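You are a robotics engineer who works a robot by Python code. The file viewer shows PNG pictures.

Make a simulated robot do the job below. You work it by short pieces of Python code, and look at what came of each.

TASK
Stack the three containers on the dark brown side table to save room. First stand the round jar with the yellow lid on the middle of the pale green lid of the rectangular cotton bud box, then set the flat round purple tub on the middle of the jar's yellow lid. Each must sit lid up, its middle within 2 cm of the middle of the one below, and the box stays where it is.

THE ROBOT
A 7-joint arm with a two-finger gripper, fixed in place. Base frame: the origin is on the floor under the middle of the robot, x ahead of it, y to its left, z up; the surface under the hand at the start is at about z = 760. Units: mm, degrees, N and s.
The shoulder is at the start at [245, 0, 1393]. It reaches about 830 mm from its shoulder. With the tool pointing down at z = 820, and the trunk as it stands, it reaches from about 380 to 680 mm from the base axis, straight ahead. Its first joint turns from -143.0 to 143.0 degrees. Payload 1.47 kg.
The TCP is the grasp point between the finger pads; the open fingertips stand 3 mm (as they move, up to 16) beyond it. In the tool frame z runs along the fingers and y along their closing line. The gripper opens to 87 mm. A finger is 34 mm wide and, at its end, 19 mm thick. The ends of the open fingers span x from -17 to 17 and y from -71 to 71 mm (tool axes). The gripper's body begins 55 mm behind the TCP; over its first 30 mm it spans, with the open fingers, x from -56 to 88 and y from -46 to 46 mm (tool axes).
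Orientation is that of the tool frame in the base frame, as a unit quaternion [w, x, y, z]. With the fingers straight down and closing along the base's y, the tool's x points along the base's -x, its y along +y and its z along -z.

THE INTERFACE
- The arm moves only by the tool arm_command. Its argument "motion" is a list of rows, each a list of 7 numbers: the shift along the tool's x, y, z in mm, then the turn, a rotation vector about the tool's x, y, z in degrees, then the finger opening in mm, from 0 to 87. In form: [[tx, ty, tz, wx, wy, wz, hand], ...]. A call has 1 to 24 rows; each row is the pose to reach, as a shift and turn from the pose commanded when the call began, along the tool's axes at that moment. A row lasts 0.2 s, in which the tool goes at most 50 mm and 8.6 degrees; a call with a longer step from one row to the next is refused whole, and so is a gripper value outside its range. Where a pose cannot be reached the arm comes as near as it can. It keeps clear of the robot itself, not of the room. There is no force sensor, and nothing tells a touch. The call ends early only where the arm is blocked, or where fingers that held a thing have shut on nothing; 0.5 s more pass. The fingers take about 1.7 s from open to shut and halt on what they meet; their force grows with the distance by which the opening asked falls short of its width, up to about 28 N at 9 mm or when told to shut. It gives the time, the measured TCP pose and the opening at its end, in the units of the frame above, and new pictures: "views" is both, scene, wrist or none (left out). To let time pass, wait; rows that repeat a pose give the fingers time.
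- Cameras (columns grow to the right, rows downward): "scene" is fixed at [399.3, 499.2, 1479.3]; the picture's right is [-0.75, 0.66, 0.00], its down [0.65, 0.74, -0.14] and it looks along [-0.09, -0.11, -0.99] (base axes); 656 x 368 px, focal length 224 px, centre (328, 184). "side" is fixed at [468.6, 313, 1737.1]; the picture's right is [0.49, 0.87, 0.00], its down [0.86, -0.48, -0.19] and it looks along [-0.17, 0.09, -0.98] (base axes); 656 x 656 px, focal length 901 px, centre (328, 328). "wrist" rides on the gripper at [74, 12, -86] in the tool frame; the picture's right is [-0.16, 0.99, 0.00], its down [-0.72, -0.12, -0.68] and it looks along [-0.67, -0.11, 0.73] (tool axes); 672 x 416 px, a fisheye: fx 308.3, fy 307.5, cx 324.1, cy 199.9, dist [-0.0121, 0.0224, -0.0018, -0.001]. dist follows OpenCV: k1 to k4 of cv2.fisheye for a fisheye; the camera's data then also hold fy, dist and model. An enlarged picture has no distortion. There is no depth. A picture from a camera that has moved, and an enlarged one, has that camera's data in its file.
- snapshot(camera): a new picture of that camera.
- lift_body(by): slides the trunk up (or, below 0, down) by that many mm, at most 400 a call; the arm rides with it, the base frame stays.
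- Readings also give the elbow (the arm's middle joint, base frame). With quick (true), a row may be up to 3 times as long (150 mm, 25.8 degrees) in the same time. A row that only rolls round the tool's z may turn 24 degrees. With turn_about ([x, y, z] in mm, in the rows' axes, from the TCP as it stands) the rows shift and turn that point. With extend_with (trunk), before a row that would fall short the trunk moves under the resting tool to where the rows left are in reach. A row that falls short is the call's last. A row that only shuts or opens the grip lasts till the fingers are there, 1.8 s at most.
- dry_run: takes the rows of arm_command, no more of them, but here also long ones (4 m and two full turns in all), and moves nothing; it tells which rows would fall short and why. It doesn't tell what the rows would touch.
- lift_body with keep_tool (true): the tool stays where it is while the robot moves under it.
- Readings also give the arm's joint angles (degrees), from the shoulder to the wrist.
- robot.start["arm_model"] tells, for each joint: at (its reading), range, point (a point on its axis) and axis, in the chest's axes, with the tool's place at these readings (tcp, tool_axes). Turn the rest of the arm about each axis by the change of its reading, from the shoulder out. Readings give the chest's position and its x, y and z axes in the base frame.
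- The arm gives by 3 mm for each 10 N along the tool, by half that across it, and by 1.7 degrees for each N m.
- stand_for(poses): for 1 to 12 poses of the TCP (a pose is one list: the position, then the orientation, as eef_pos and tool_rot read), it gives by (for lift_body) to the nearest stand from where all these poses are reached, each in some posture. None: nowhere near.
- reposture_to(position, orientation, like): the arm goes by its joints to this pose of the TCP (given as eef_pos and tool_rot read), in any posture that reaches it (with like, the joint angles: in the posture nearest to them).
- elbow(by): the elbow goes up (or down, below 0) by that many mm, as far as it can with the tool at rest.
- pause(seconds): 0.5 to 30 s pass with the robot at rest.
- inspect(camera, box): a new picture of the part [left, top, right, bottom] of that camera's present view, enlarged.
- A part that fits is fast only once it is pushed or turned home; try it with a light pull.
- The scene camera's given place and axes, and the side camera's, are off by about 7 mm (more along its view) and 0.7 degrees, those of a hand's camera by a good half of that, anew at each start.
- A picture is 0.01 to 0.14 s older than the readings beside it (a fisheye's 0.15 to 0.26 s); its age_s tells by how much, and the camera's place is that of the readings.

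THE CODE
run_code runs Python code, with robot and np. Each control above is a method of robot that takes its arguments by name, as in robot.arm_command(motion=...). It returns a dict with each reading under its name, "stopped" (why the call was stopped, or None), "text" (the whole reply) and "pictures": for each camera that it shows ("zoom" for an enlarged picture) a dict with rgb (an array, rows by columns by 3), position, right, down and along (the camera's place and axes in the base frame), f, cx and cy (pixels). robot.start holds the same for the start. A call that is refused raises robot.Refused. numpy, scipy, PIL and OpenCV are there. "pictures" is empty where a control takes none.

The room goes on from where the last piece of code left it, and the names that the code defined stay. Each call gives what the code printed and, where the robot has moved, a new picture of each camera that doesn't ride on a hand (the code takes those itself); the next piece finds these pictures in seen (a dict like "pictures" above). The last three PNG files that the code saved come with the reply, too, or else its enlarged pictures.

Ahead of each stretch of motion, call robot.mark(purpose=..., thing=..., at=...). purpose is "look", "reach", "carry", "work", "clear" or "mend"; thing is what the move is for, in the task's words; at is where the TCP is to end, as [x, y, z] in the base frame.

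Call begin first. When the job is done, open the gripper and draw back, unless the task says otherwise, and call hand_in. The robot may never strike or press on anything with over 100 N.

Request:
begin()

```text
The code runs in /workdir/runs/start0.
time_s: 0.0
eef_pos: [123.9, 429.7, 1079.2]
tool_rot: [0.0, 0.0, 1.0, -0.001]
opening: 86.9
joint angles: [-56.8, 28.2, -33.3, 7.6, -5.5, -39.3, 120.7]
elbow: [205.2, 293.4, 1260.6]
trunk travel left (down, up): [-683.0, 557.0]
chest position: [-0.6, -0.8, 1307.9]
chest axes: [[1.0, 0.0, 0.0], [0.0, 1.0, 0.0], [0.0, 0.0, 1.0]]
at 0 s; pictures: scene, side
```

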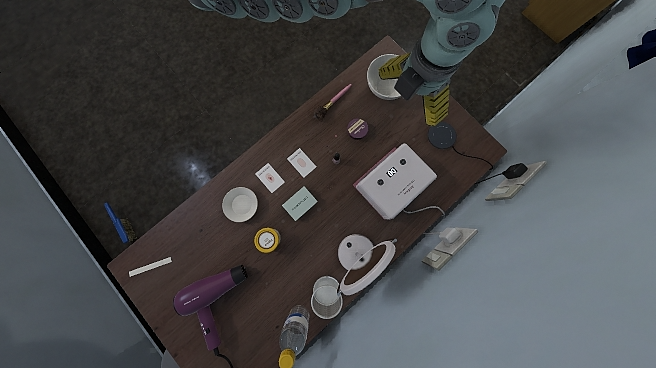

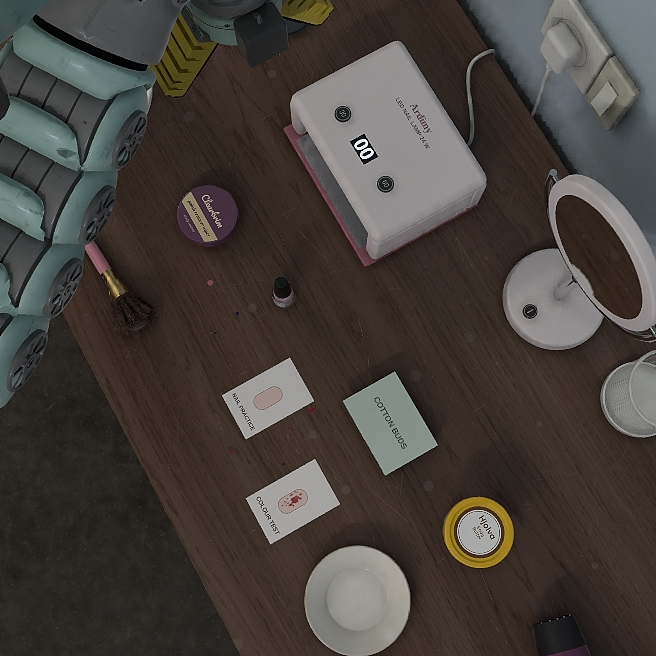

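```python
s=robot.start
print(s.keys())
for k,v in s.items():
    if k!='pictures': print(k,v)
for c,p in s['pictures'].items():
    print(c,{k:v for k,v in p.items() if k!='rgb'})
from PIL import Image
Z={}
Z['a']=robot.inspect(camera='side',box=[320,350,540,590])['pictures']['zoom']
Z['b']=robot.inspect(camera='scene',box=[235,175,335,265])['pictures']['zoom']
Z['c']=robot.inspect(camera='side',box=[160,165,320,325])['pictures']['zoom']
for k,p in Z.items(): print(k,p['rgb'].shape,{k:v for k,v in p.items() if k!='rgb'})
```

```text
dict_keys(['stopped', 'text', 'time_s', 'eef_pos', 'tool_rot', 'opening', 'joint angles', 'elbow', 'trunk travel left (down, up)', 'chest position', 'chest axes', 'pictures', 'arm_model'])
stopped None
text time_s: 0.0
eef_pos: [123.9, 429.7, 1079.2]
tool_rot: [0.0, 0.0, 1.0, -0.001]
opening: 86.9
joint angles: [-56.8, 28.2, -33.3, 7.6, -5.5, -39.3, 120.7]
elbow: [205.2, 293.4, 1260.6]
trunk travel left (down, up): [-683.0, 557.0]
chest position: [-0.6, -0.8, 1307.9]
chest axes: [[1.0, 0.0, 0.0], [0.0, 1.0, 0.0], [0.0, 0.0, 1.0]]
time_s 0.0
eef_pos [123.9, 429.7, 1079.2]
tool_rot [0.0, 0.0, 1.0, -0.001]
opening 86.9
joint angles [-56.8, 28.2, -33.3, 7.6, -5.5, -39.3, 120.7]
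elbow [205.2, 293.4, 1260.6]
trunk travel left (down, up) [-683.0, 557.0]
chest position [-0.6, -0.8, 1307.9]
chest axes [[1.0, 0.0, 0.0], [0.0, 1.0, 0.0], [0.0, 0.0, 1.0]]
arm_model {'at': [-56.77, 28.23, -33.28, 7.56, -5.52, -39.34, 120.65], 'range': [[-141.0, 141.0], [-24.0, 37.0], [-36.0, 36.0], [-17.0, 37.0], [-164.0, 164.0], [-39.0, 39.0], [-172.0, 172.0]], 'point': [[245.0, 0.0, 85.0], [278.6, 51.3, -67.3], [304.1, 137.3, -75.3], [205.7, 292.1, -45.6], [184.6, 327.8, -23.5], [124.2, 429.6, -46.4], [124.2, 429.6, -106.4]], 'axis': [[0.0, 0.0, -1.0], [2.5093, -1.6442, 0.0], [-0.1013, -0.1546, -1.9914], [3.3334, 2.1849, -0.3392], [-0.45, 0.7595, 0.4698], [2.581, 1.5292, 0.0001], [0.0001, 0.0, -1.0]], 'slides': [False, False, False, False, False, False, False], 'tcp': [124.2, 429.6, -228.8], 'tool_axes': [[-1.0, 0.0001, -0.0001], [0.0001, 1.0, 0.0], [0.0001, 0.0, -1.0]]}
scene {'position': array([ 399.3,  499.2, 1479.3]), 'right': array([-0.752 ,  0.6592,  0.    ]), 'down': array([ 0.6523,  0.7442, -0.144 ]), 'along': array([-0.0949, -0.1083, -0.9896]), 'f': 223.5, 'cx': 328.0, 'cy': 184.0, 'age_s': 0.032}
wrist {'position': array([  52.1,  442.6, 1165.9]), 'right': array([0.1588, 0.9873, 0.0015]), 'down': array([ 0.7229, -0.1173,  0.681 ]), 'along': array([ 0.6725, -0.107 , -0.7324]), 'f': 308.3, 'cx': 324.1, 'cy': 199.9, 'fy': 307.5, 'dist': array([-0.0121,  0.0224, -0.0018, -0.001 ]), 'model': 'fisheye', 'age_s': 0.206}
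side {'position': array([ 468.6,  313. , 1737.1]), 'right': array([0.486, 0.874, 0.   ]), 'down': array([ 0.8573, -0.4767, -0.1945]), 'along': array([-0.17  ,  0.0945, -0.9809]), 'f': 901.2, 'cx': 328.0, 'cy': 328.0, 'age_s': 0.018}
a (656, 656, 3) {'position': array([ 468.6,  313. , 1737.1]), 'right': array([0.486, 0.874, 0.   ]), 'down': array([ 0.8573, -0.4767, -0.1945]), 'along': array([-0.17  ,  0.0945, -0.9809]), 'f': 2463.2, 'cx': 49.2, 'cy': -60.1, 'age_s': 0.018}
b (368, 656, 3) {'position': array([ 399.3,  499.2, 1479.3]), 'right': array([-0.752 ,  0.6592,  0.    ]), 'down': array([ 0.6523,  0.7442, -0.144 ]), 'along': array([-0.0949, -0.1083, -0.9896]), 'f': 913.9, 'cx': 503.8, 'cy': 36.8, 'age_s': 0.032}
c (656, 656, 3) {'position': array([ 468.6,  313. , 1737.1]), 'right': array([0.486, 0.874, 0.   ]), 'down': array([ 0.8573, -0.4767, -0.1945]), 'along': array([-0.17  ,  0.0945, -0.9809]), 'f': 3694.8, 'cx': 688.8, 'cy': 668.3, 'age_s': 0.018}
at 0 s; pictures: 002_zoom.png, 003_zoom.png, 004_zoom.png
```

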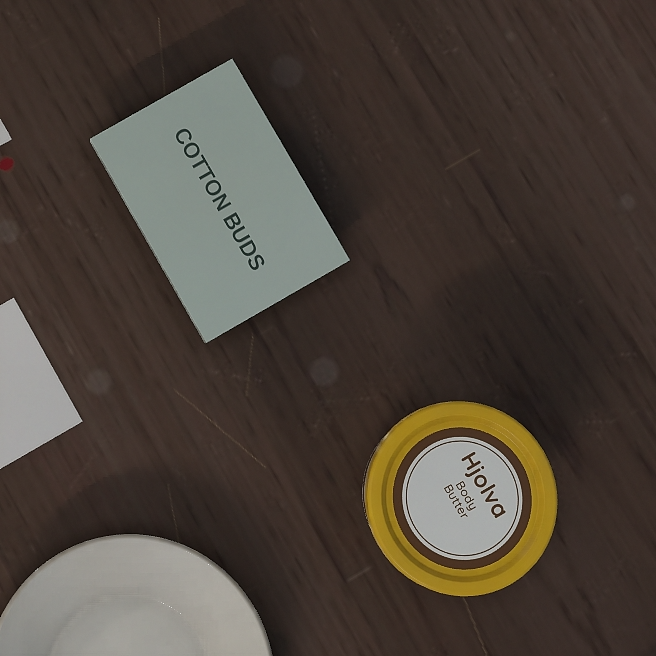

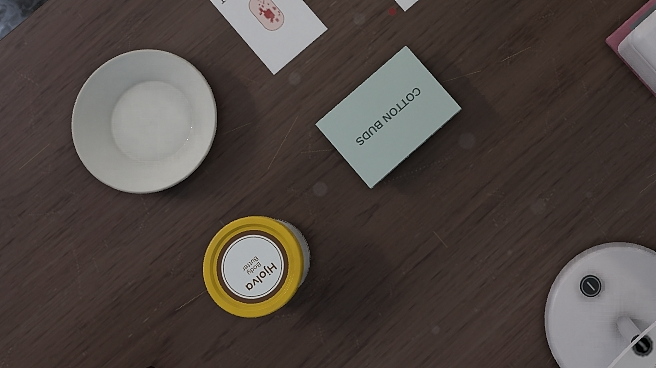

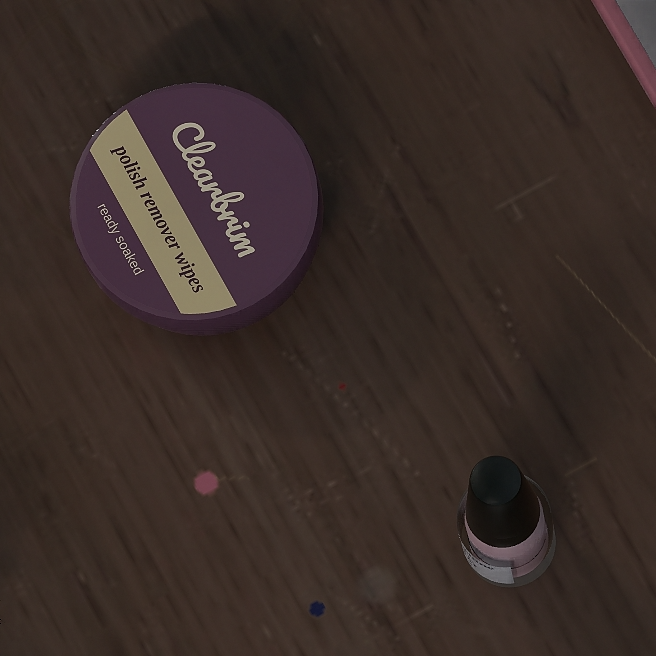

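```python
Z['d']=robot.inspect(camera='scene',box=[320,105,400,170])['pictures']['zoom']
Z['e']=robot.inspect(camera='scene',box=[240,135,350,200])['pictures']['zoom']
W0=robot.snapshot(camera='wrist')['pictures']['wrist']
Image.fromarray(W0['rgb']).resize((1344,832),Image.LANCZOS).save('w0.png')
Image.fromarray(Z['d']['rgb']).save('d.png');Image.fromarray(Z['e']['rgb']).save('e.png')
```

```text
at 0 s; pictures: w0.png, d.png, e.png
```

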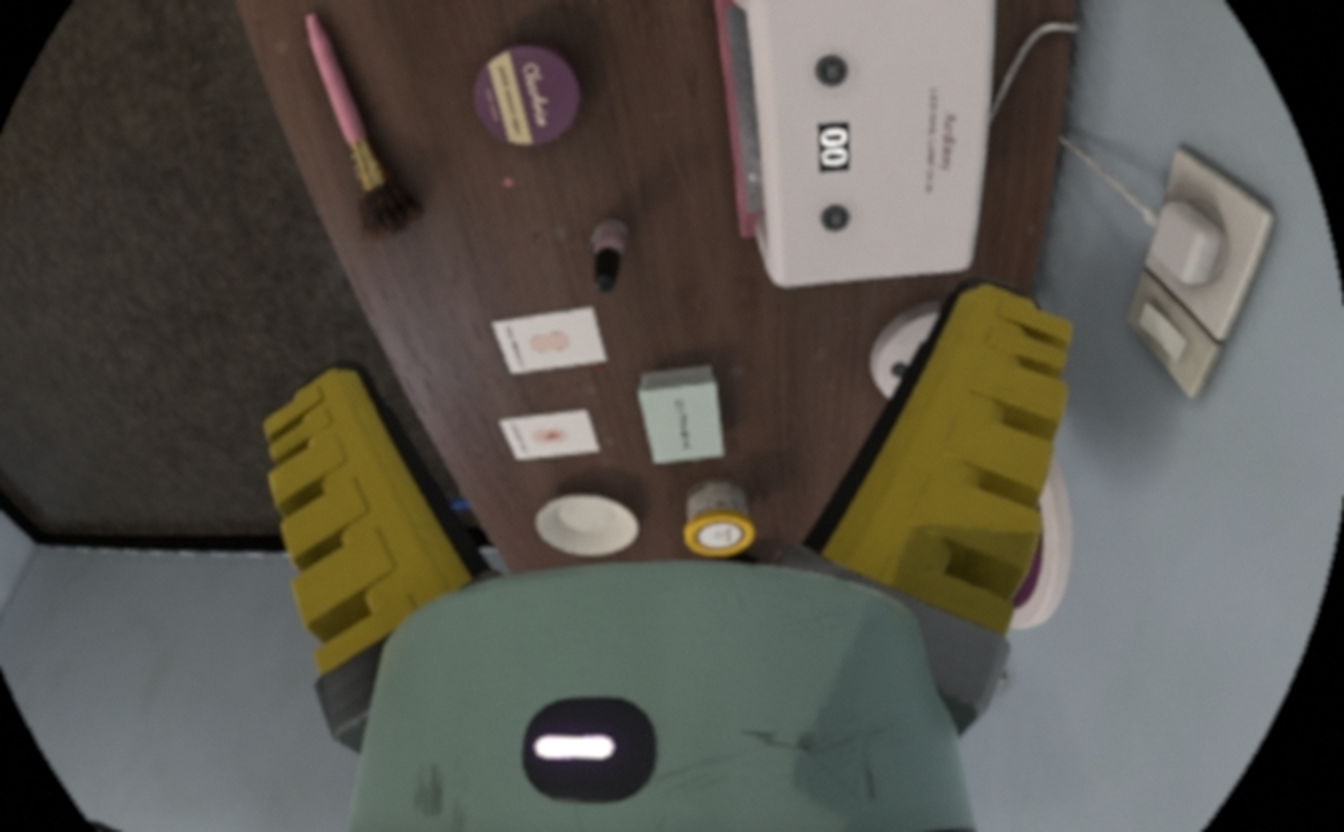

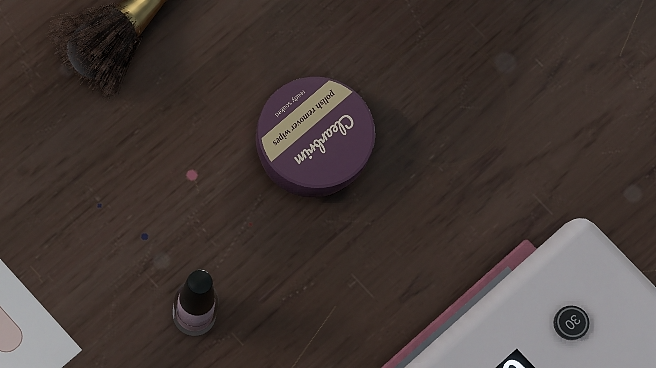

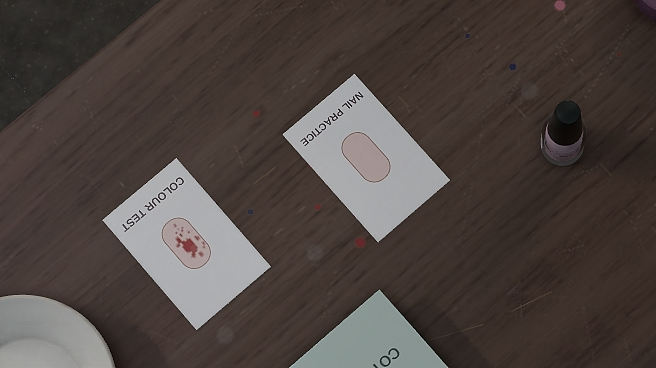

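```python
Z['f']=robot.inspect(camera='wrist',box=[235,140,405,290])['pictures']['zoom']
Z['g']=robot.inspect(camera='wrist',box=[210,10,340,110])['pictures']['zoom']
Z['h']=robot.inspect(camera='side',box=[180,340,400,560])['pictures']['zoom']
for k in 'fgh': p=Z[k];print(k,p['rgb'].shape,{k:v for k,v in p.items() if k!='rgb'})
```

```text
f (672, 672, 3) {'position': array([  52.1,  442.6, 1165.9]), 'right': array([0.1588, 0.9873, 0.0015]), 'down': array([ 0.7229, -0.1173,  0.681 ]), 'along': array([ 0.6725, -0.107 , -0.7324]), 'f': 1150.8, 'cx': 353.1, 'cy': 273.6, 'age_s': 0.206}
g (672, 672, 3) {'position': array([  52.1,  442.6, 1165.9]), 'right': array([0.1588, 0.9873, 0.0015]), 'down': array([ 0.7229, -0.1173,  0.681 ]), 'along': array([ 0.6725, -0.107 , -0.7324]), 'f': 1315.9, 'cx': 593.7, 'cy': 1029.6, 'age_s': 0.206}
h (656, 656, 3) {'position': array([ 468.6,  313. , 1737.1]), 'right': array([0.486, 0.874, 0.   ]), 'down': array([ 0.8573, -0.4767, -0.1945]), 'along': array([-0.17  ,  0.0945, -0.9809]), 'f': 2687.1, 'cx': 441.3, 'cy': -35.8, 'age_s': 0.018}
at 0 s; pictures: 008_zoom.png, 009_zoom.png, 010_zoom.png
```

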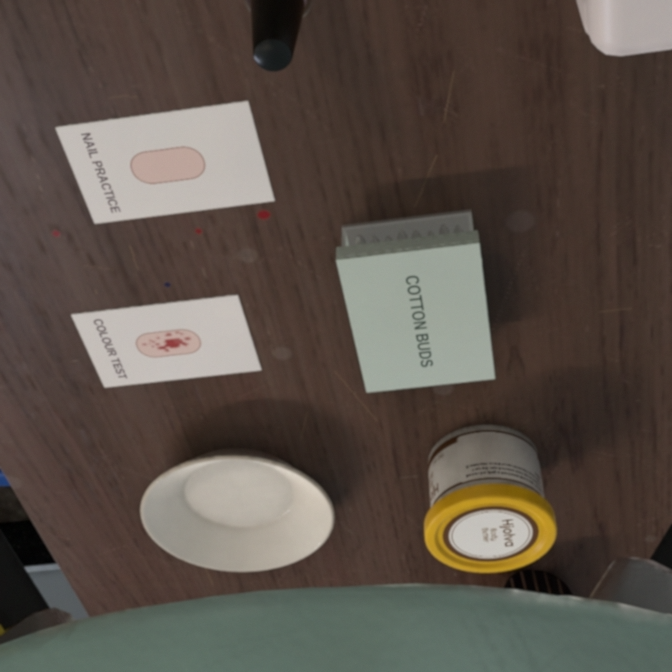

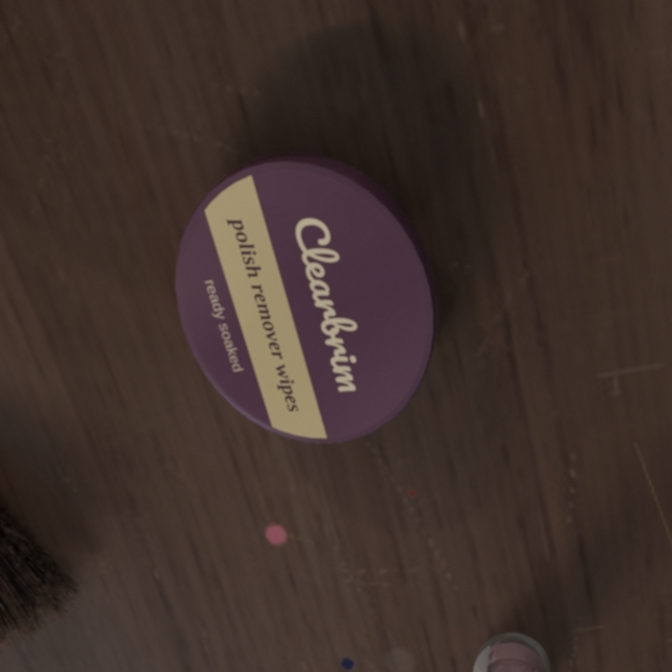

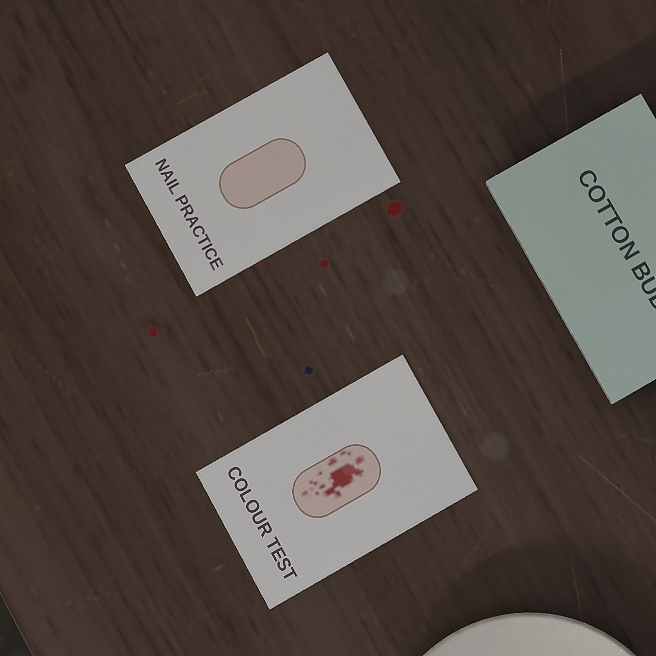

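```python
from scipy.optimize import least_squares
from scipy.spatial.transform import Rotation as Rot
camof={'a':'side','c':'side','h':'side','b':'scene','d':'scene','e':'scene','f':'wrist','g':'wrist'}
obs={
'N1':{'h':(125,165),'f':(55,127),'e':(355,74)},
'N2':{'h':(197,296),'f':(94,224),'e':(283,134)},
'N3':{'h':(328,53),'f':(248,100),'e':(450,181)},
'N4':{'h':(400,182),'f':(275,201),'e':(377,242)},
'C1':{'h':(196,472),'f':(71,314),'e':(177,158)},
'C2':{'h':(270,609),'f':(105,388),'e':(103,220)},
'C3':{'h':(403,354),'f':(238,295),'e':(270,267)},
'C4':{'h':(477,489),'f':(262,370),'e':(196,330)},
'red':{'h':(394,209),'f':(264,215),'e':(360,243)},
'pink':{'c':(206,483),'g':(276,534),'d':(191,175)},
'blue':{'c':(317,608),'g':(347,663),'d':(144,236)},
'B1':{'a':(91,139),'f':(336,260),'b':(406,45)},
'B2':{'a':(233,59),'f':(479,243),'b':(461,108)},
'B3':{'a':(349,260),'f':(495,379),'b':(370,188)},
'B4':{'a':(206,343),'f':(367,393),'b':(316,124)},
'J':{'a':(462,498),'f':(490,533),'b':(251,266)},
'T1':{'c':(127,110),'g':(251,176),'d':(352,91)},
'T2':{'c':(90,150),'g':(205,210),'d':(331,81)},
'T3':{'c':(236,305),'g':(327,438),'d':(271,162)},
'T4':{'c':(181,313),'g':(272,427),'d':(262,139)},
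}
tablepts=['N1','N2','N3','N4','C1','C2','C3','C4','red','pink','blue']
cams=['side','scene','wrist']
corr={c:np.zeros(6) for c in cams}
def campose(p,c,cr=None):
    d=(corr if cr is None else cr)[c]
    R=np.array([p['right'],p['down'],p['along']]).T
    return np.array(p['position'])+R@d[:3], R@Rot.from_rotvec(np.radians(d[3:])).as_matrix()
def proj(p,c,X,cr=None):
    o,R=campose(p,c,cr); v=(np.array(X)-o)@R
    return np.stack([p['cx']+p['f']*v[...,0]/v[...,2],p['cy']+p['f']*v[...,1]/v[...,2]],-1)
def ray(p,c,uv):
    o,R=campose(p,c); d=R@np.array([(uv[0]-p['cx'])/p['f'],(uv[1]-p['cy'])/p['f'],1]); return o,d/np.linalg.norm(d)
def onz(p,c,uv,z):
    o,d=ray(p,c,uv); return o+d*(z-o[2])/d[2]
def tri(ob):
    A=np.zeros((3,3));b=np.zeros(3)
    for k,uv in ob.items():
        o,d=ray(Z[k],camof[k],uv);M=np.eye(3)-np.outer(d,d);A+=M;b+=M@o
    return np.linalg.solve(A,b)
def BA(zs=3):
    global corr,P
    names=list(obs)
    x0=np.concatenate([np.concatenate([corr[c] for c in cams]),[760],np.concatenate([tri(obs[n]) for n in names])])
    def res(x):
        cr={c:x[6*i:6*i+6] for i,c in enumerate(cams)}
        r=[]
        for c in cams:
            sg=np.array([4,4,7,.45,.45,.45])*(0.55 if c=='wrist' else 1)
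            r+=list(cr[c]/sg)
        r.append((x[18]-760)/zs)
        for i,n in enumerate(names):
            X=x[19+3*i:22+3*i]
            for k,uv in obs[n].items(): r+=list((proj(Z[k],camof[k],X,cr)-uv)/1.0)
            if n in tablepts: r.append((X[2]-x[18])/0.4)
        return np.array(r)
    so=least_squares(res,x0);x=so.x
    sd=np.sqrt(np.diag(np.linalg.inv(so.jac.T@so.jac)))
    corr={c:x[6*i:6*i+6] for i,c in enumerate(cams)}
    P={n:x[19+3*i:22+3*i] for i,n in enumerate(names)}
    print('cost',so.cost,'table',x[18],sd[18]);print(corr)
    for i,n in enumerate(names): print(n,P[n],sd[19+3*i:22+3*i])
np.set_printoptions(precision=2,suppress=True)
for n in obs: print(n,tri(obs[n]))
BA()
```

```text
N1 [315.77 270.7  765.95]
N2 [370.18 271.01 766.81]
N3 [315.49 354.97 765.85]
N4 [369.96 355.   766.93]
C1 [424.98 241.51 766.19]
C2 [479.42 242.11 767.28]
C3 [424.7  325.84 767.04]
C4 [478.94 326.   767.3 ]
red [377.53 348.55 766.42]
pink [198.5  317.93 765.32]
blue [243.71 327.74 765.88]
B1 [386.95 380.57 792.21]
B2 [386.67 443.81 792.61]
B3 [475.5  444.04 793.25]
B4 [475.9  381.14 792.89]
J [570.03 432.54 817.01]
T1 [103.2  347.45 790.03]
T2 [108.12 334.03 789.33]
T3 [165.9  347.85 789.44]
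T4 [160.65 334.   789.32]
cost 11.593691153994332 table 760.518978154866 2.6410554387137215
{'side': array([ 1.36,  2.67, -3.15, -0.23,  0.25,  0.24]), 'scene': array([ 2.79, -0.55,  4.51,  0.03,  0.18,  0.15]), 'wrist': array([-0.35, -0.08, -0.19,  0.21,  0.06, -0.05])}
N1 [316.64 271.35 760.54] [2.78 2.71 2.66]
N2 [371.46 271.43 760.66] [2.89 2.75 2.66]
N3 [316.63 356.08 760.39] [2.74 2.53 2.66]
N4 [371.49 355.96 760.59] [2.84 2.58 2.66]
C1 [426.4  241.62 760.43] [3.06 2.89 2.67]
C2 [481.37 241.83 760.58] [3.24 2.95 2.67]
C3 [426.44 326.44 760.59] [3.   2.69 2.66]
C4 [481.14 326.35 760.55] [3.19 2.75 2.67]
red [379.02 349.39 760.48] [2.86 2.6  2.66]
pink [198.82 319.35 760.42] [2.68 2.54 2.67]
blue [244.3  329.07 760.5 ] [2.67 2.53 2.66]
B1 [388.84 381.69 786.19] [2.83 2.53 2.59]
B2 [388.79 445.41 786.34] [2.83 2.5  2.61]
B3 [478.23 445.36 786.57] [3.11 2.62 2.68]
B4 [478.48 381.8  786.39] [3.11 2.64 2.66]
J [573.5  433.66 810.05] [3.47 2.72 2.67]
T1 [103.21 349.2  784.98] [2.72 2.44 2.83]
T2 [108.31 335.43 784.73] [2.72 2.47 2.81]
T3 [166.19 349.34 784.58] [2.64 2.43 2.67]
T4 [160.92 335.36 784.72] [2.65 2.46 2.67]
at 0 s; pictures: none, as the robot has not moved
```

```python
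import cv2
Z['i']=robot.inspect(camera='wrist',box=[325,225,395,295])['pictures']['zoom'];camof['i']='wrist'
Z['j']=robot.inspect(camera='scene',box=[240,220,296,260])['pictures']['zoom'];camof['j']='scene'
Z['k']=robot.inspect(camera='side',box=[425,478,535,588])['pictures']['zoom'];camof['k']='side'
def fitc(pts):
    pts=np.array(pts)[:,:2]
    A=np.c_[2*pts,np.ones(len(pts))];s=np.linalg.lstsq(A,(pts**2).sum(1),rcond=None)[0]
    return s[:2],2*np.sqrt(s[2]+s[0]**2+s[1]**2)
def yellow(p):
    h=cv2.cvtColor(p['rgb'],cv2.COLOR_RGB2HSV)
    m=((h[...,0]>17)&(h[...,0]<35)&(h[...,1]>150)&(h[...,2]>70)).astype(np.uint8)
    cs,_=cv2.findContours(m,cv2.RETR_EXTERNAL,cv2.CHAIN_APPROX_NONE)
    return max(cs,key=cv2.contourArea)[:,0,:]
for k in 'ijk':
    c=yellow(Z[k]); print(k,fitc([onz(Z[k],camof[k],u,806) for u in c]))
print('tub',fitc([onz(Z['c'],'side',u,784) for u in [(71,205),(195,83),(319,200),(195,321),(108,116),(283,287),(282,117),(107,289)]]))
print('tub',fitc([onz(Z['g'],'wrist',u,784) for u in [(175,283),(327,443),(433,318),(285,162),(205,203),(270,430)]]))
```

```text
i (array([576.28, 433.44]), np.float64(78.09040488419382))
j (array([573.97, 433.64]), np.float64(70.86183693412036))
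k (array([573.63, 434.11]), np.float64(70.48399514691694))
tub (array([134.81, 353.14]), np.float64(67.30401805271394))
tub (array([134.74, 353.22]), np.float64(66.39578498525799))
at 0 s; pictures: 011_zoom.png, 012_zoom.png, 013_zoom.png
```

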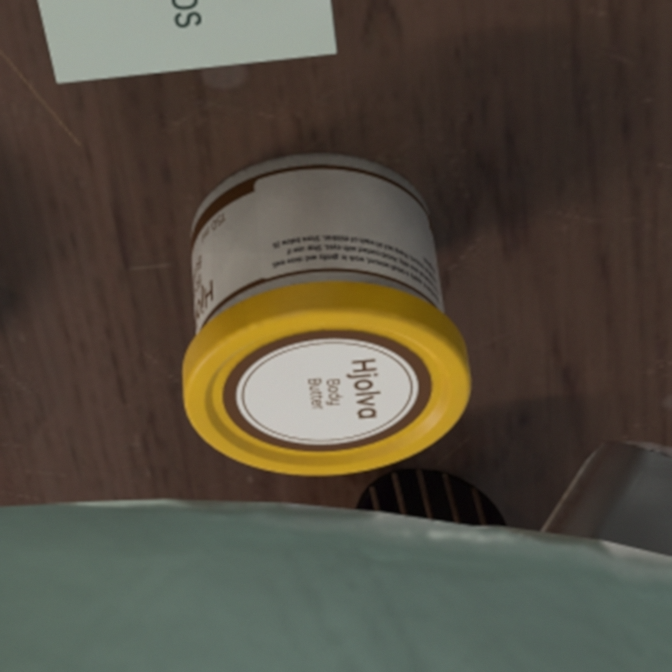

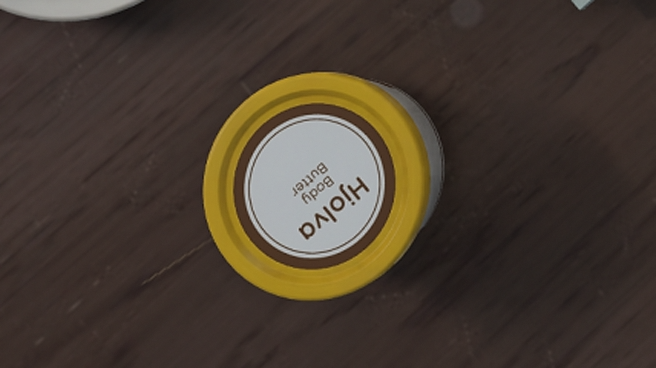

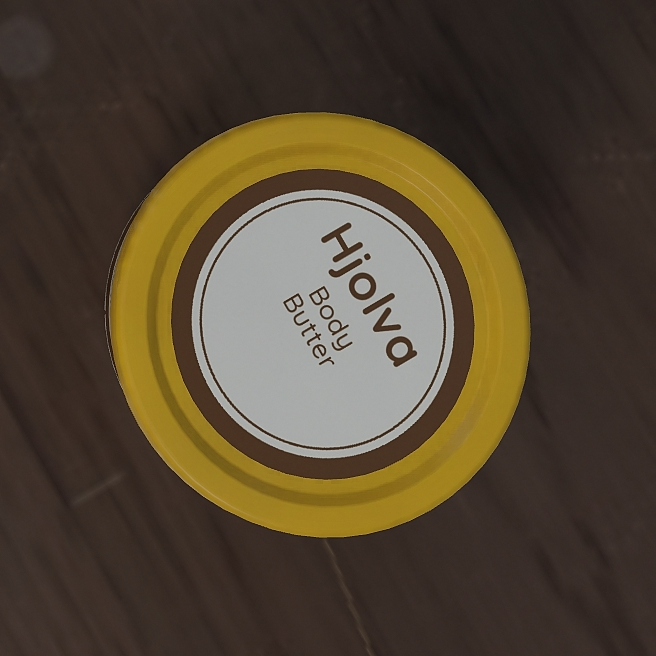

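```python
Z['S']=s['pictures']['scene'];camof['S']='scene';Z['D']=s['pictures']['side'];camof['D']='side'
print('bowl',fitc([onz(Z['b'],'scene',u,790) for u in [(71,120),(145,50),(217,120),(145,193)]]),tri({'b':(144,121),'D':(357,599)}))
print('dryer nozzle',tri({'S':(244,271),'D':(554,620)}))
print('mirror pivot',tri({'S':(394,241),'D':(553,174)}),tri({'S':(340,291),'D':(648,334)}))
print('polish',tri({'c':(495,480),'d':(200,282),'f':(272,53)}))
print('lamp',tri({'S':(392,172),'D':(363,149)}))
print('bowl2',onz(Z['S'],'scene',(388,76),810),onz(Z['S'],'scene',(375,94),810))
def quat(R):
    q=Rot.from_matrix(R).as_quat();return [q[3],q[0],q[1],q[2]]
def Rq(q): return Rot.from_quat([q[1],q[2],q[3],q[0]]).as_matrix()
R0=np.diag([-1.,1,-1])
def Ryaw(a): return Rot.from_euler('z',a,degrees=True).as_matrix()@R0
for a in [-45,0,30,60,90]:
    q=quat(Ryaw(a))
    r=robot.stand_for(poses=[list(p)+q for p in [(573,433,785),(573,433,880),(433,413,810),(433,413,900),(135,353,775),(135,353,900)]])
    print(a,r['text'])
```

```text
bowl (array([572.28, 296.25]), np.float64(107.77209873593317)) [572.78 294.61 785.31]
dryer nozzle [686.93 457.43 785.  ]
mirror pivot [318.1  640.16 956.88] [485.57 645.18 931.47]
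polish [253.62 383.13 830.1 ]
lamp [171.3  528.   839.52]
bowl2 [-48.63 291.96 810.  ] [ 25.82 309.83 810.  ]
-45 by: None
0 by: None
30 by: None
60 by: None
90 by: None
at 0 s; pictures: scene, side
```

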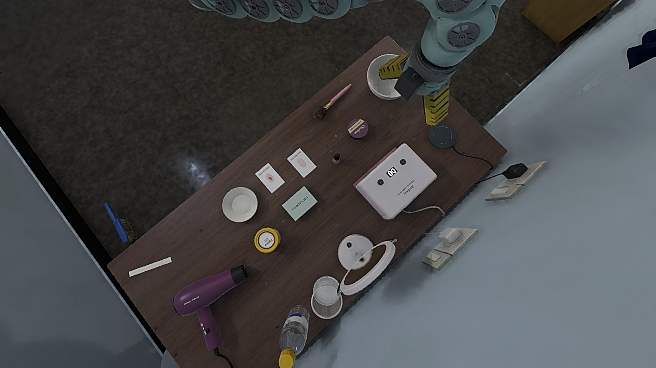

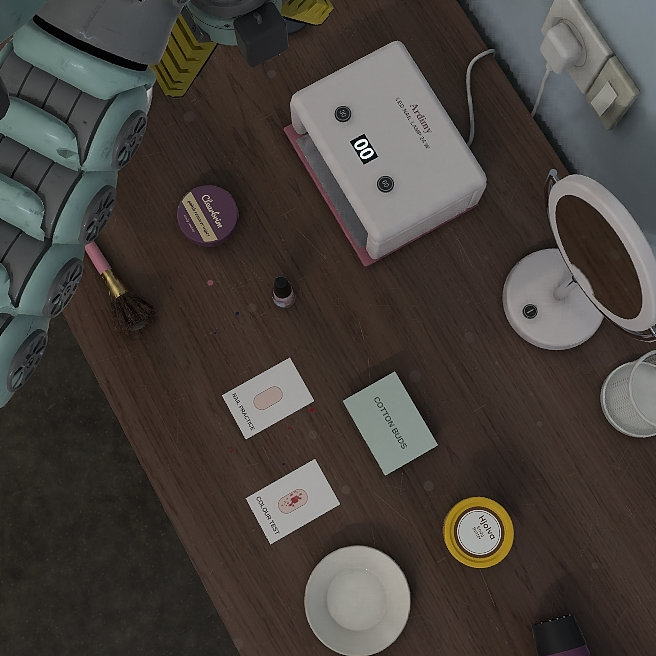

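```python
for a in [0,60]:
    q=quat(Ryaw(a))
    for p in [(573,433,785),(573,433,830),(573,433,880),(433,413,810),(433,413,900),(135,353,775),(135,353,900)]:
        r=robot.stand_for(poses=[list(p)+q])
        print(a,p,r['text'])
cur_p=np.array(s['eef_pos']);cur_R=Rq(s['tool_rot'])
def row(p,R,g):
    return list(cur_R.T@(np.array(p)-cur_p))+list(np.degrees(Rot.from_matrix(cur_R.T@R).as_rotvec()))+[g]
print(robot.dry_run(motion=[row((573,433,880),R0,87),row((573,433,785),R0,87)])['text'])
```

```text
0 (573, 433, 785) by: None
0 (573, 433, 830) by: None
0 (573, 433, 880) by: None
0 (433, 413, 810) by: -200.0
0 (433, 413, 900) by: -100.0
0 (135, 353, 775) by: -100.0
0 (135, 353, 900) by: 0.0
60 (573, 433, 785) by: None
60 (573, 433, 830) by: None
60 (573, 433, 880) by: None
60 (433, 413, 810) by: -200.0
60 (433, 413, 900) by: -100.0
60 (135, 353, 775) by: -100.0
60 (135, 353, 900) by: 0.0
would fall short: row 1, 2 (row 1: joint 3, 6 at its end (1 is at the shoulder); short by 448.0 mm and 0.0 degrees; no clear posture reaches the last pose from here; with extend_with the robot looks for a place from which the rows are in reach)
at 0 s; pictures: scene, side
```

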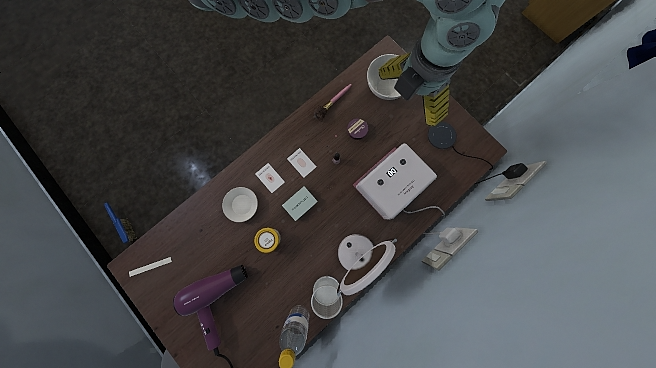

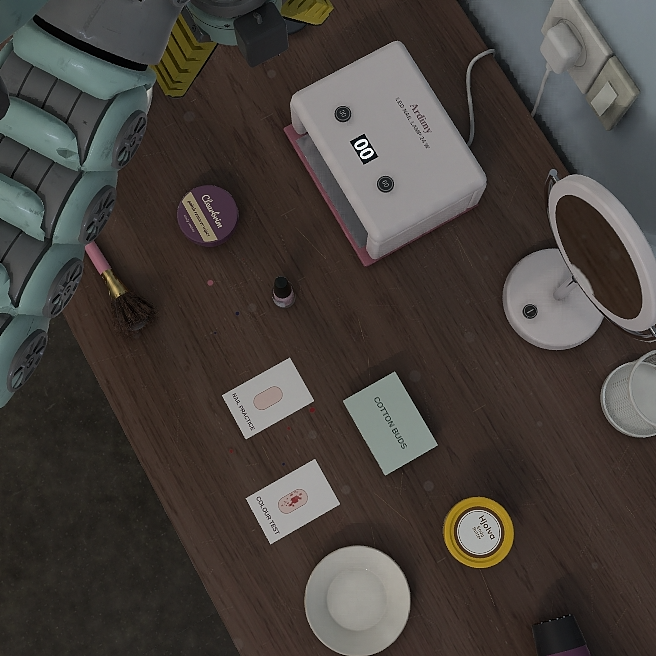

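```python
am=s['arm_model'];lim=np.array(am['range'])
def rx(ax,a):
    a=np.radians(a);c,s_=np.cos(a),np.sin(a)
    if ax=='x': return np.array([[1,0,0],[0,c,-s_],[0,s_,c]])
    if ax=='y': return np.array([[c,0,s_],[0,1,0],[-s_,0,c]])
    return np.array([[c,-s_,0],[s_,c,0],[0,0,1]])
def FK(q,allp=False):
    # link direction = -z local
    p=np.array([245.,0,0]);R=rx('z',-q[0]);pts=[p]
    def adv(L):
        nonlocal p
        p=p-L*R[:,2];pts.append(p)
    M=rx('y',-q[1])
    for i in range(3): R=R@M;adv(47)
    M=rx('x',-q[2])
    for i in range(2): R=R@M;adv(47)
    M=rx('y',-q[3])
    for i in range(4): R=R@M;adv(47)
    R=R@rx('z',-q[4]);adv(48)
    M=rx('y',-q[5])
    for i in range(3): R=R@M;adv(47 if i<2 else 182.4)
    R=R@rx('z',-q[6])
    return (p,R@R0,np.array(pts)) if allp else (p,R@R0)
print(FK(am['at'],True))
def IK(p,R,q0,cz,w=0.02,m=0):
    t=np.array(p)-np.array([-0.6,-0.8,cz])
    mid=lim.mean(1);hw=(lim[:,1]-lim[:,0])/2
    def f(q):
        a,b=FK(q)
        return np.r_[a-t,5*np.degrees(Rot.from_matrix(R.T@b).as_rotvec()),w*10*((q-mid)/hw)**3]
    so=least_squares(f,np.clip(q0,lim[:,0]+m+1e-3,lim[:,1]-m-1e-3),bounds=(lim[:,0]+m,lim[:,1]-m),max_nfev=60)
    return so.x,np.linalg.norm(so.fun[:6])
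def Rt(yaw,lean): return rx('z',yaw)@rx('y',-lean)@R0
print(Rt(53,15))
for lean in [10,14,18,22]:
  for rel in [-180,-220,-260,-300,-340,-380,-420]:
    q,e=IK((573.6,433.8,rel),Rt(53,lean),np.array([-35,28,-12,0,0,-25,10.]),0)
    print(lean,rel,q,round(e,1))
```

```text
(array([ 124.26,  429.7 , -229.04]), array([[-1.,  0.,  0.],
       [ 0.,  1., -0.],
       [-0., -0., -1.]]), array([[ 245.  ,    0.  ,    0.  ],
       [ 257.18,   18.6 ,  -41.41],
       [ 278.65,   51.36,  -67.38],
       [ 304.3 ,   90.51,  -71.73],
       [ 304.16,  137.37,  -75.36],
       [ 278.29,  176.57,  -77.09],
       [ 252.96,  215.91,  -72.65],
       [ 228.61,  254.71,  -62.12],
       [ 205.66,  292.28,  -45.67],
       [ 184.52,  327.98,  -23.59],
       [ 162.92,  364.44,   -1.05],
       [ 139.43,  404.09,  -10.28],
       [ 124.25,  429.72,  -46.64],
       [ 124.26,  429.7 , -229.04]]))
[[-0.58 -0.8   0.16]
 [-0.77  0.6   0.21]
 [-0.26  0.   -0.97]]
10 -180 [-52.85  34.98   0.     0.38   0.03 -32.06  -0.15] 2.1
10 -220 [-52.05  31.94  -0.54   2.61   0.09 -32.09   0.15] 0.0
10 -260 [-49.99  30.24  -1.95   2.61  -0.11 -30.39   0.88] 0.0
10 -300 [-52.85  29.95   0.     0.27   0.03 -26.91  -0.16] 1.6
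10 -340 [-52.85  28.29   0.     0.21   0.03 -24.98  -0.16] 6.8
10 -380 [-52.85  26.66   0.     0.14   0.03 -22.99  -0.16] 14.7
10 -420 [-52.85  25.07   0.     0.07   0.03 -20.96  -0.16] 25.3
14 -180 [-33.98  32.28 -12.63   4.82   1.39 -33.86   6.88] 0.0
14 -220 [-30.36  30.61 -15.28   4.57  -1.01 -31.99   7.79] 0.0
14 -260 [-29.87  29.   -15.71   4.12  -3.51 -30.02   7.64] 0.0
14 -300 [-32.43  27.55 -13.95   3.54  -5.09 -27.91   6.65] 0.0
14 -340 [-39.99  26.35  -8.72   2.84  -4.28 -25.64   4.18] 0.0
14 -380 [-52.84  26.46   0.     0.04   0.04 -21.71  -0.17] 4.0
14 -420 [-52.84  24.84   0.    -0.03   0.05 -19.62  -0.18] 15.1
18 -180 [-23.93  31.06 -19.57   6.46  -1.2  -33.53   9.93] 0.0
18 -220 [-21.66  29.1  -21.43   6.25  -5.29 -31.76   9.89] 0.0
18 -260 [-20.57  27.69 -22.17   5.24  -8.2  -29.41   9.91] 0.0
18 -300 [-21.17  26.91 -21.51   3.51  -9.5  -26.49  10.12] 0.0
18 -340 [-25.33  26.   -18.48   2.22 -10.02 -23.82   9.25] 0.0
18 -380 [-35.88  24.39 -11.26   2.47  -8.14 -22.13   5.61] 0.0
18 -420 [-52.84  24.58   0.    -0.14   0.06 -18.22  -0.19] 5.2
22 -180 [-17.66  29.36 -24.34   8.25  -6.39 -33.38  10.72] 0.0
22 -220 [-14.39  27.82 -26.66   7.12 -10.29 -30.96  11.05] 0.0
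22 -260 [-12.51  26.78 -27.65   5.38 -12.79 -28.1   11.75] 0.0
22 -300 [-12.54  26.43 -27.14   3.02 -13.53 -24.74  12.89] 0.0
22 -340 [-16.08  25.49 -24.42   1.67 -14.83 -22.07  12.6 ] 0.0
22 -380 [-23.21  24.4  -19.38   0.99 -14.67 -19.73  10.89] 0.0
22 -420 [-40.74  22.21  -7.8    2.81  -7.75 -18.92   3.93] 0.0
at 0 s; pictures: none, as the robot has not moved
```

```python
qs=np.array([-30,28,-25,5,0,-30,10.])
print('box lean15')
for rel in [-140,-180,-220,-260,-300,-340,-380]:
    q,e=IK((433.6,413.6,rel),Rt(53,15),qs,0);print(rel,q,round(e,1))
print('box lean0')
for rel in [-180,-220,-260,-300,-340,-380,-420]:
    q,e=IK((433.6,413.6,rel),Rt(53,0),qs,0);print(rel,q,round(e,1))
print('tub')
for rel in [-220,-260,-300,-340,-380,-420,-460,-500]:
    q,e=IK((134.8,353.2,rel),Rt(60,0),qs,0);print(rel,q,round(e,1))
```

```text
box lean15
-140 [-10.72  33.92 -36.     8.77   4.79 -39.    33.14] 13.5
-180 [-14.93  28.99 -36.     9.73 -11.3  -39.    27.56] 21.9
-220 [-32.2   17.39 -36.    18.12 -55.59 -39.     2.01] 18.4
-260 [-37.29  15.86 -32.87  19.65 -55.34 -39.    -1.41] 0.0
-300 [-39.75  14.02 -30.02  19.86 -52.32 -37.07  -1.63] 0.0
-340 [-33.83  12.15 -31.9   17.57 -53.59 -33.69   0.47] 0.0
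-380 [-27.02  10.85 -32.83  14.51 -54.02 -30.29   3.94] 0.0
box lean0
-180 [-20.64  34.06 -28.8    5.04  11.45 -38.76  29.77] 0.0
-220 [-17.47  33.5  -31.36   3.02   9.75 -35.57  29.63] 0.0
-260 [-17.16  30.39 -32.09   3.25   1.07 -34.5   28.58] 0.0
-300 [-17.82  29.12 -31.7    1.64  -2.38 -31.79  27.98] 0.0
-340 [-20.46  26.79 -29.79   1.3   -8.29 -30.1   26.63] 0.0
-380 [-25.38  25.7  -26.23   0.1  -10.29 -27.52  25.47] 0.0
-420 [-33.48  23.37 -20.55   1.06 -13.15 -26.43  22.33] 0.0
tub
-220 [-51.    33.11 -36.     4.66  12.38 -39.    67.42] 53.5
-260 [-53.12  27.67 -36.     5.79  -4.59 -39.    63.48] 56.4
-300 [-56.44  20.23 -36.     8.71 -28.97 -39.    54.23] 53.7
-340 [-79.56   9.52 -36.    21.86 -70.75 -39.    22.3 ] 5.3
-380 [-64.11  37.   -36.   -13.37  28.4  -16.5   54.66] 25.6
-420 [-68.25  37.   -36.   -16.74  36.11 -11.86  48.31] 2.7
-460 [-58.18  30.31 -35.18 -12.26   1.34 -13.76  67.53] 0.0
-500 [-45.44  18.36 -33.59  -4.85 -37.02 -20.4   68.24] 0.0
at 0 s; pictures: none, as the robot has not moved
```

```python
cz=1307.9
def dr(wps):
    rows=[row((x,y,z+cz),Rt(a,l),87) for x,y,z,a,l in wps]
    r=robot.dry_run(motion=rows);return r
for L in [12,14,16]:
  for zz in [-280,-310]:
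    w=[(260,470,-235,15,3),(420,455,-240,35,8),(565,423,-240,53,L),(573.6,433.8,zz,53,L),(573.6,433.8,zz+45,53,L),(433.6,413.6,zz+45,53,L),(433.6,413.6,zz+26,53,L)]
    r=dr(w);print(L,zz,r['text'])
print({k:v for k,v in r.items()})
```

```text
12 -280 would fall short: row 6 (row 6: joint 3, 6 at its end (1 is at the shoulder); short by 22.0 mm and 0.0 degrees; another posture of the arm reaches the last pose; with extend_with the robot looks for a place from which the rows are in reach)
12 -310 every row is in reach
14 -280 would fall short: row 6 (row 6: joint 3, 6 at its end (1 is at the shoulder); short by 21.0 mm and 0.0 degrees; another posture of the arm reaches the last pose; with extend_with the robot looks for a place from which the rows are in reach)
14 -310 every row is in reach
16 -280 every row is in reach
16 -310 every row is in reach
{'stopped': None, 'text': 'every row is in reach', 'every row is in reach': '', 'pictures': {}}
at 0 s; pictures: scene, side
```

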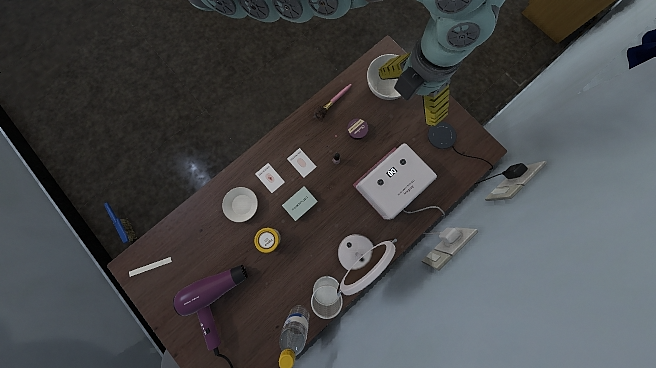

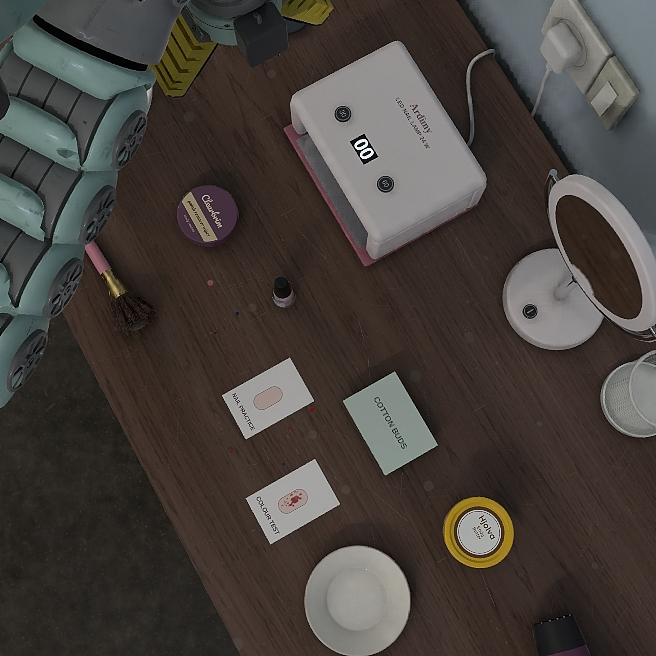

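```python
L=14;zz=-315
w=[(260,470,-235,15,3),(420,455,-240,35,8),(565,423,-240,53,L),(573.6,433.8,zz,53,L),(573.6,433.8,zz+45,53,L),(433.6,413.6,zz+45,53,L),(433.6,413.6,zz+26,53,L),(433,413,zz+70,53,6),(425,413,zz+90,53,0)]
print(dr(w)['text'])
for l in [0,-8,-12,-16,-20]:
  for zt in [-330,-400,-450,-490]:
    w2=w+[(300,410,zt+110,70,l/2),(135,360,zt+60,85,l),(135,353,zt,85,l),(140,365,zt+70,85,l),(200,385,zt+100,85,l),(433.6,413.6,zt+100,80,l),(433.6,413.6,zt+77,80,l),(433.6,413.6,zt+160,80,l)]
    print(l,zt,dr(w2)['text'][:140])
```

```text
every row is in reach
0 -330 would fall short: row 10, 11, 12, 13, 14, 15 (row 10: joint 3, 6 at its end (1 is at the shoulder); short by 89.0 mm and 12.0 degrees; anoth
0 -400 would fall short: row 10, 11, 12, 13, 14, 15 (row 10: joint 3, 6 at its end (1 is at the shoulder); short by 103.0 mm and 12.0 degrees; anot
0 -450 would fall short: row 10, 11, 12, 13, 14, 15 (row 10: joint 3, 6 at its end (1 is at the shoulder); short by 126.0 mm and 13.0 degrees; anot
0 -490 would fall short: row 10, 11, 12, 13, 14, 15 (row 10: joint 3, 6 at its end (1 is at the shoulder); short by 146.0 mm and 13.0 degrees; anot
-8 -330 would fall short: row 10, 11, 12, 13, 14, 15 (row 10: joint 3, 6 at its end (1 is at the shoulder); short by 73.0 mm and 10.0 degrees; anoth
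-8 -400 would fall short: row 10, 11, 12, 13, 14, 15 (row 10: joint 3, 6 at its end (1 is at the shoulder); short by 90.0 mm and 11.0 degrees; anoth
-8 -450 would fall short: row 10, 11, 12, 13, 14, 15 (row 10: joint 3, 6 at its end (1 is at the shoulder); short by 107.0 mm and 11.0 degrees; anot
-8 -490 every row is in reach
-12 -330 would fall short: row 10, 11, 12, 13, 14, 15 (row 10: joint 3, 6 at its end (1 is at the shoulder); short by 44.0 mm and 7.0 degrees; anothe
-12 -400 would fall short: row 10, 11, 12, 13, 14, 15 (row 10: joint 3, 6 at its end (1 is at the shoulder); short by 75.0 mm and 10.0 degrees; anoth
-12 -450 would fall short: row 16 (row 16: the arm can't take that pose from this posture; short by 12.0 mm and 0.0 degrees; another posture of the a
-12 -490 would fall short: row 15, 16, 17 (row 15: the arm can't take that pose from this posture; short by 18.0 mm and 0.0 degrees; another posture 
-16 -330 would fall short: row 11, 12, 13, 14, 17 (row 11: joint 3, 6 at its end (1 is at the shoulder); short by 152.0 mm and 15.0 degrees; no clear
-16 -400 would fall short: row 11, 12, 13, 15, 16, 17 (row 11: joint 3, 6 at its end (1 is at the shoulder); short by 159.0 mm and 15.0 degrees; no c
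-16 -450 would fall short: row 15, 16, 17 (row 15: the arm can't take that pose from this posture; short by 25.0 mm and 0.0 degrees; no clear posture
-16 -490 would fall short: row 15, 16, 17 (row 15: the arm can't take that pose from this posture; short by 49.0 mm and 1.0 degrees; no clear posture
-20 -330 would fall short: row 15, 16, 17 (row 15: joint 6 at its end (1 is at the shoulder); short by 33.0 mm and 1.0 degrees; no clear posture reac
-20 -400 would fall short: row 15, 16, 17 (row 15: joint 6 at its end (1 is at the shoulder); short by 39.0 mm and 1.0 degrees; no clear posture reac
-20 -450 would fall short: row 15, 16, 17 (row 15: the arm can't take that pose from this posture; short by 60.0 mm and 1.0 degrees; no clear posture
-20 -490 would fall short: row 15, 16, 17 (row 15: the arm can't take that pose from this posture; short by 89.0 mm and 2.0 degrees; no clear posture
at 0 s; pictures: scene, side
```

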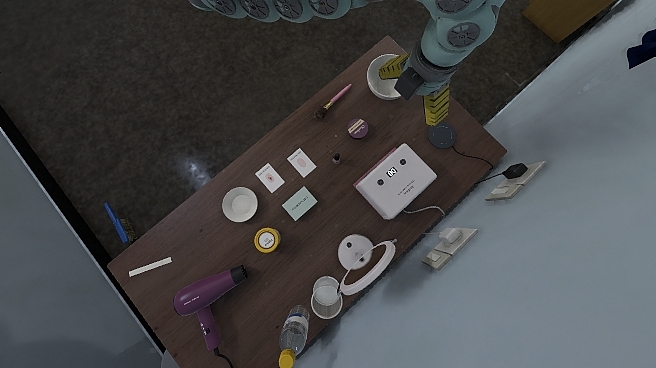

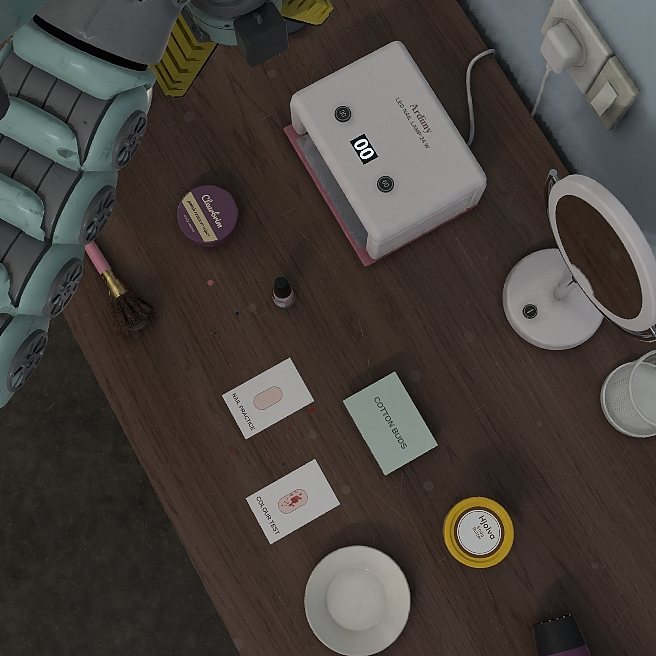

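```python
def fray(p,uv):
    K=np.array([[p['f'],0,p['cx']],[0,p['fy'],p['cy']],[0,0,1]])
    n=cv2.fisheye.undistortPoints(np.array([[uv]],float),K,np.array(p['dist']))[0,0]
    o,R=campose(p,'wrist');d=R@np.r_[n,1];return o,d/np.linalg.norm(d)
for uv in [(487,570),(420,468),(362,372),(335,365),(804,545),(880,420),(950,297),(975,283),(265,425),(1071,325)]:
    o,d=fray(W0,np.array(uv)/2);o=cur_R.T@(o-cur_p);d=cur_R.T@d
    print(uv,[o+d*(x-o[0])/d[0] for x in (17,0,-17)])
Z['l']=robot.inspect(camera='wrist',box=[110,160,280,340])['pictures']['zoom']
Z['m']=robot.inspect(camera='scene',box=[365,35,475,135])['pictures']['zoom']
Z['n']=robot.inspect(camera='side',box=[140,0,350,110])['pictures']['zoom']
```

```text
(487, 570) [array([ 17.  , -14.54, -51.43]), array([  0.  , -22.86, -40.51]), array([-17.  , -31.18, -29.58])]
(420, 468) [array([ 17.  , -27.54, -34.63]), array([  0.  , -39.88, -18.51]), array([-17.  , -52.21,  -2.4 ])]
(362, 372) [array([ 17.  , -46.44, -10.49]), array([  0.  , -64.62,  13.08]), array([-17.  , -82.8 ,  36.64])]
(335, 365) [array([ 17.  , -54.04,  -6.91]), array([  0.  , -74.56,  17.77]), array([-17.  , -95.08,  42.45])]
(804, 545) [array([ 17.  ,  20.27, -51.74]), array([  0. ,  22.7, -40.9]), array([-17.  ,  25.13, -30.07])]
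(880, 420) [array([ 17.  ,  32.93, -35.18]), array([  0.  ,  39.27, -19.24]), array([-17.  ,  45.61,  -3.29])]
(950, 297) [array([ 17.  ,  52.32, -10.78]), array([ 0.  , 64.65, 12.7 ]), array([-17.  ,  76.97,  36.18])]
(975, 283) [array([17.  , 58.43, -7.47]), array([ 0.  , 72.65, 17.03]), array([-17.  ,  86.86,  41.53])]
(265, 425) [array([ 17.  , -63.8 , -21.12]), array([  0.  , -87.34,  -0.83]), array([ -17.  , -110.87,   19.46])]
(1071, 325) [array([ 17.  ,  70.12, -20.85]), array([ 0.  , 87.94, -0.47]), array([-17.  , 105.77,  19.9 ])]
at 0 s; pictures: 065_zoom.png, 066_zoom.png, 067_zoom.png
```

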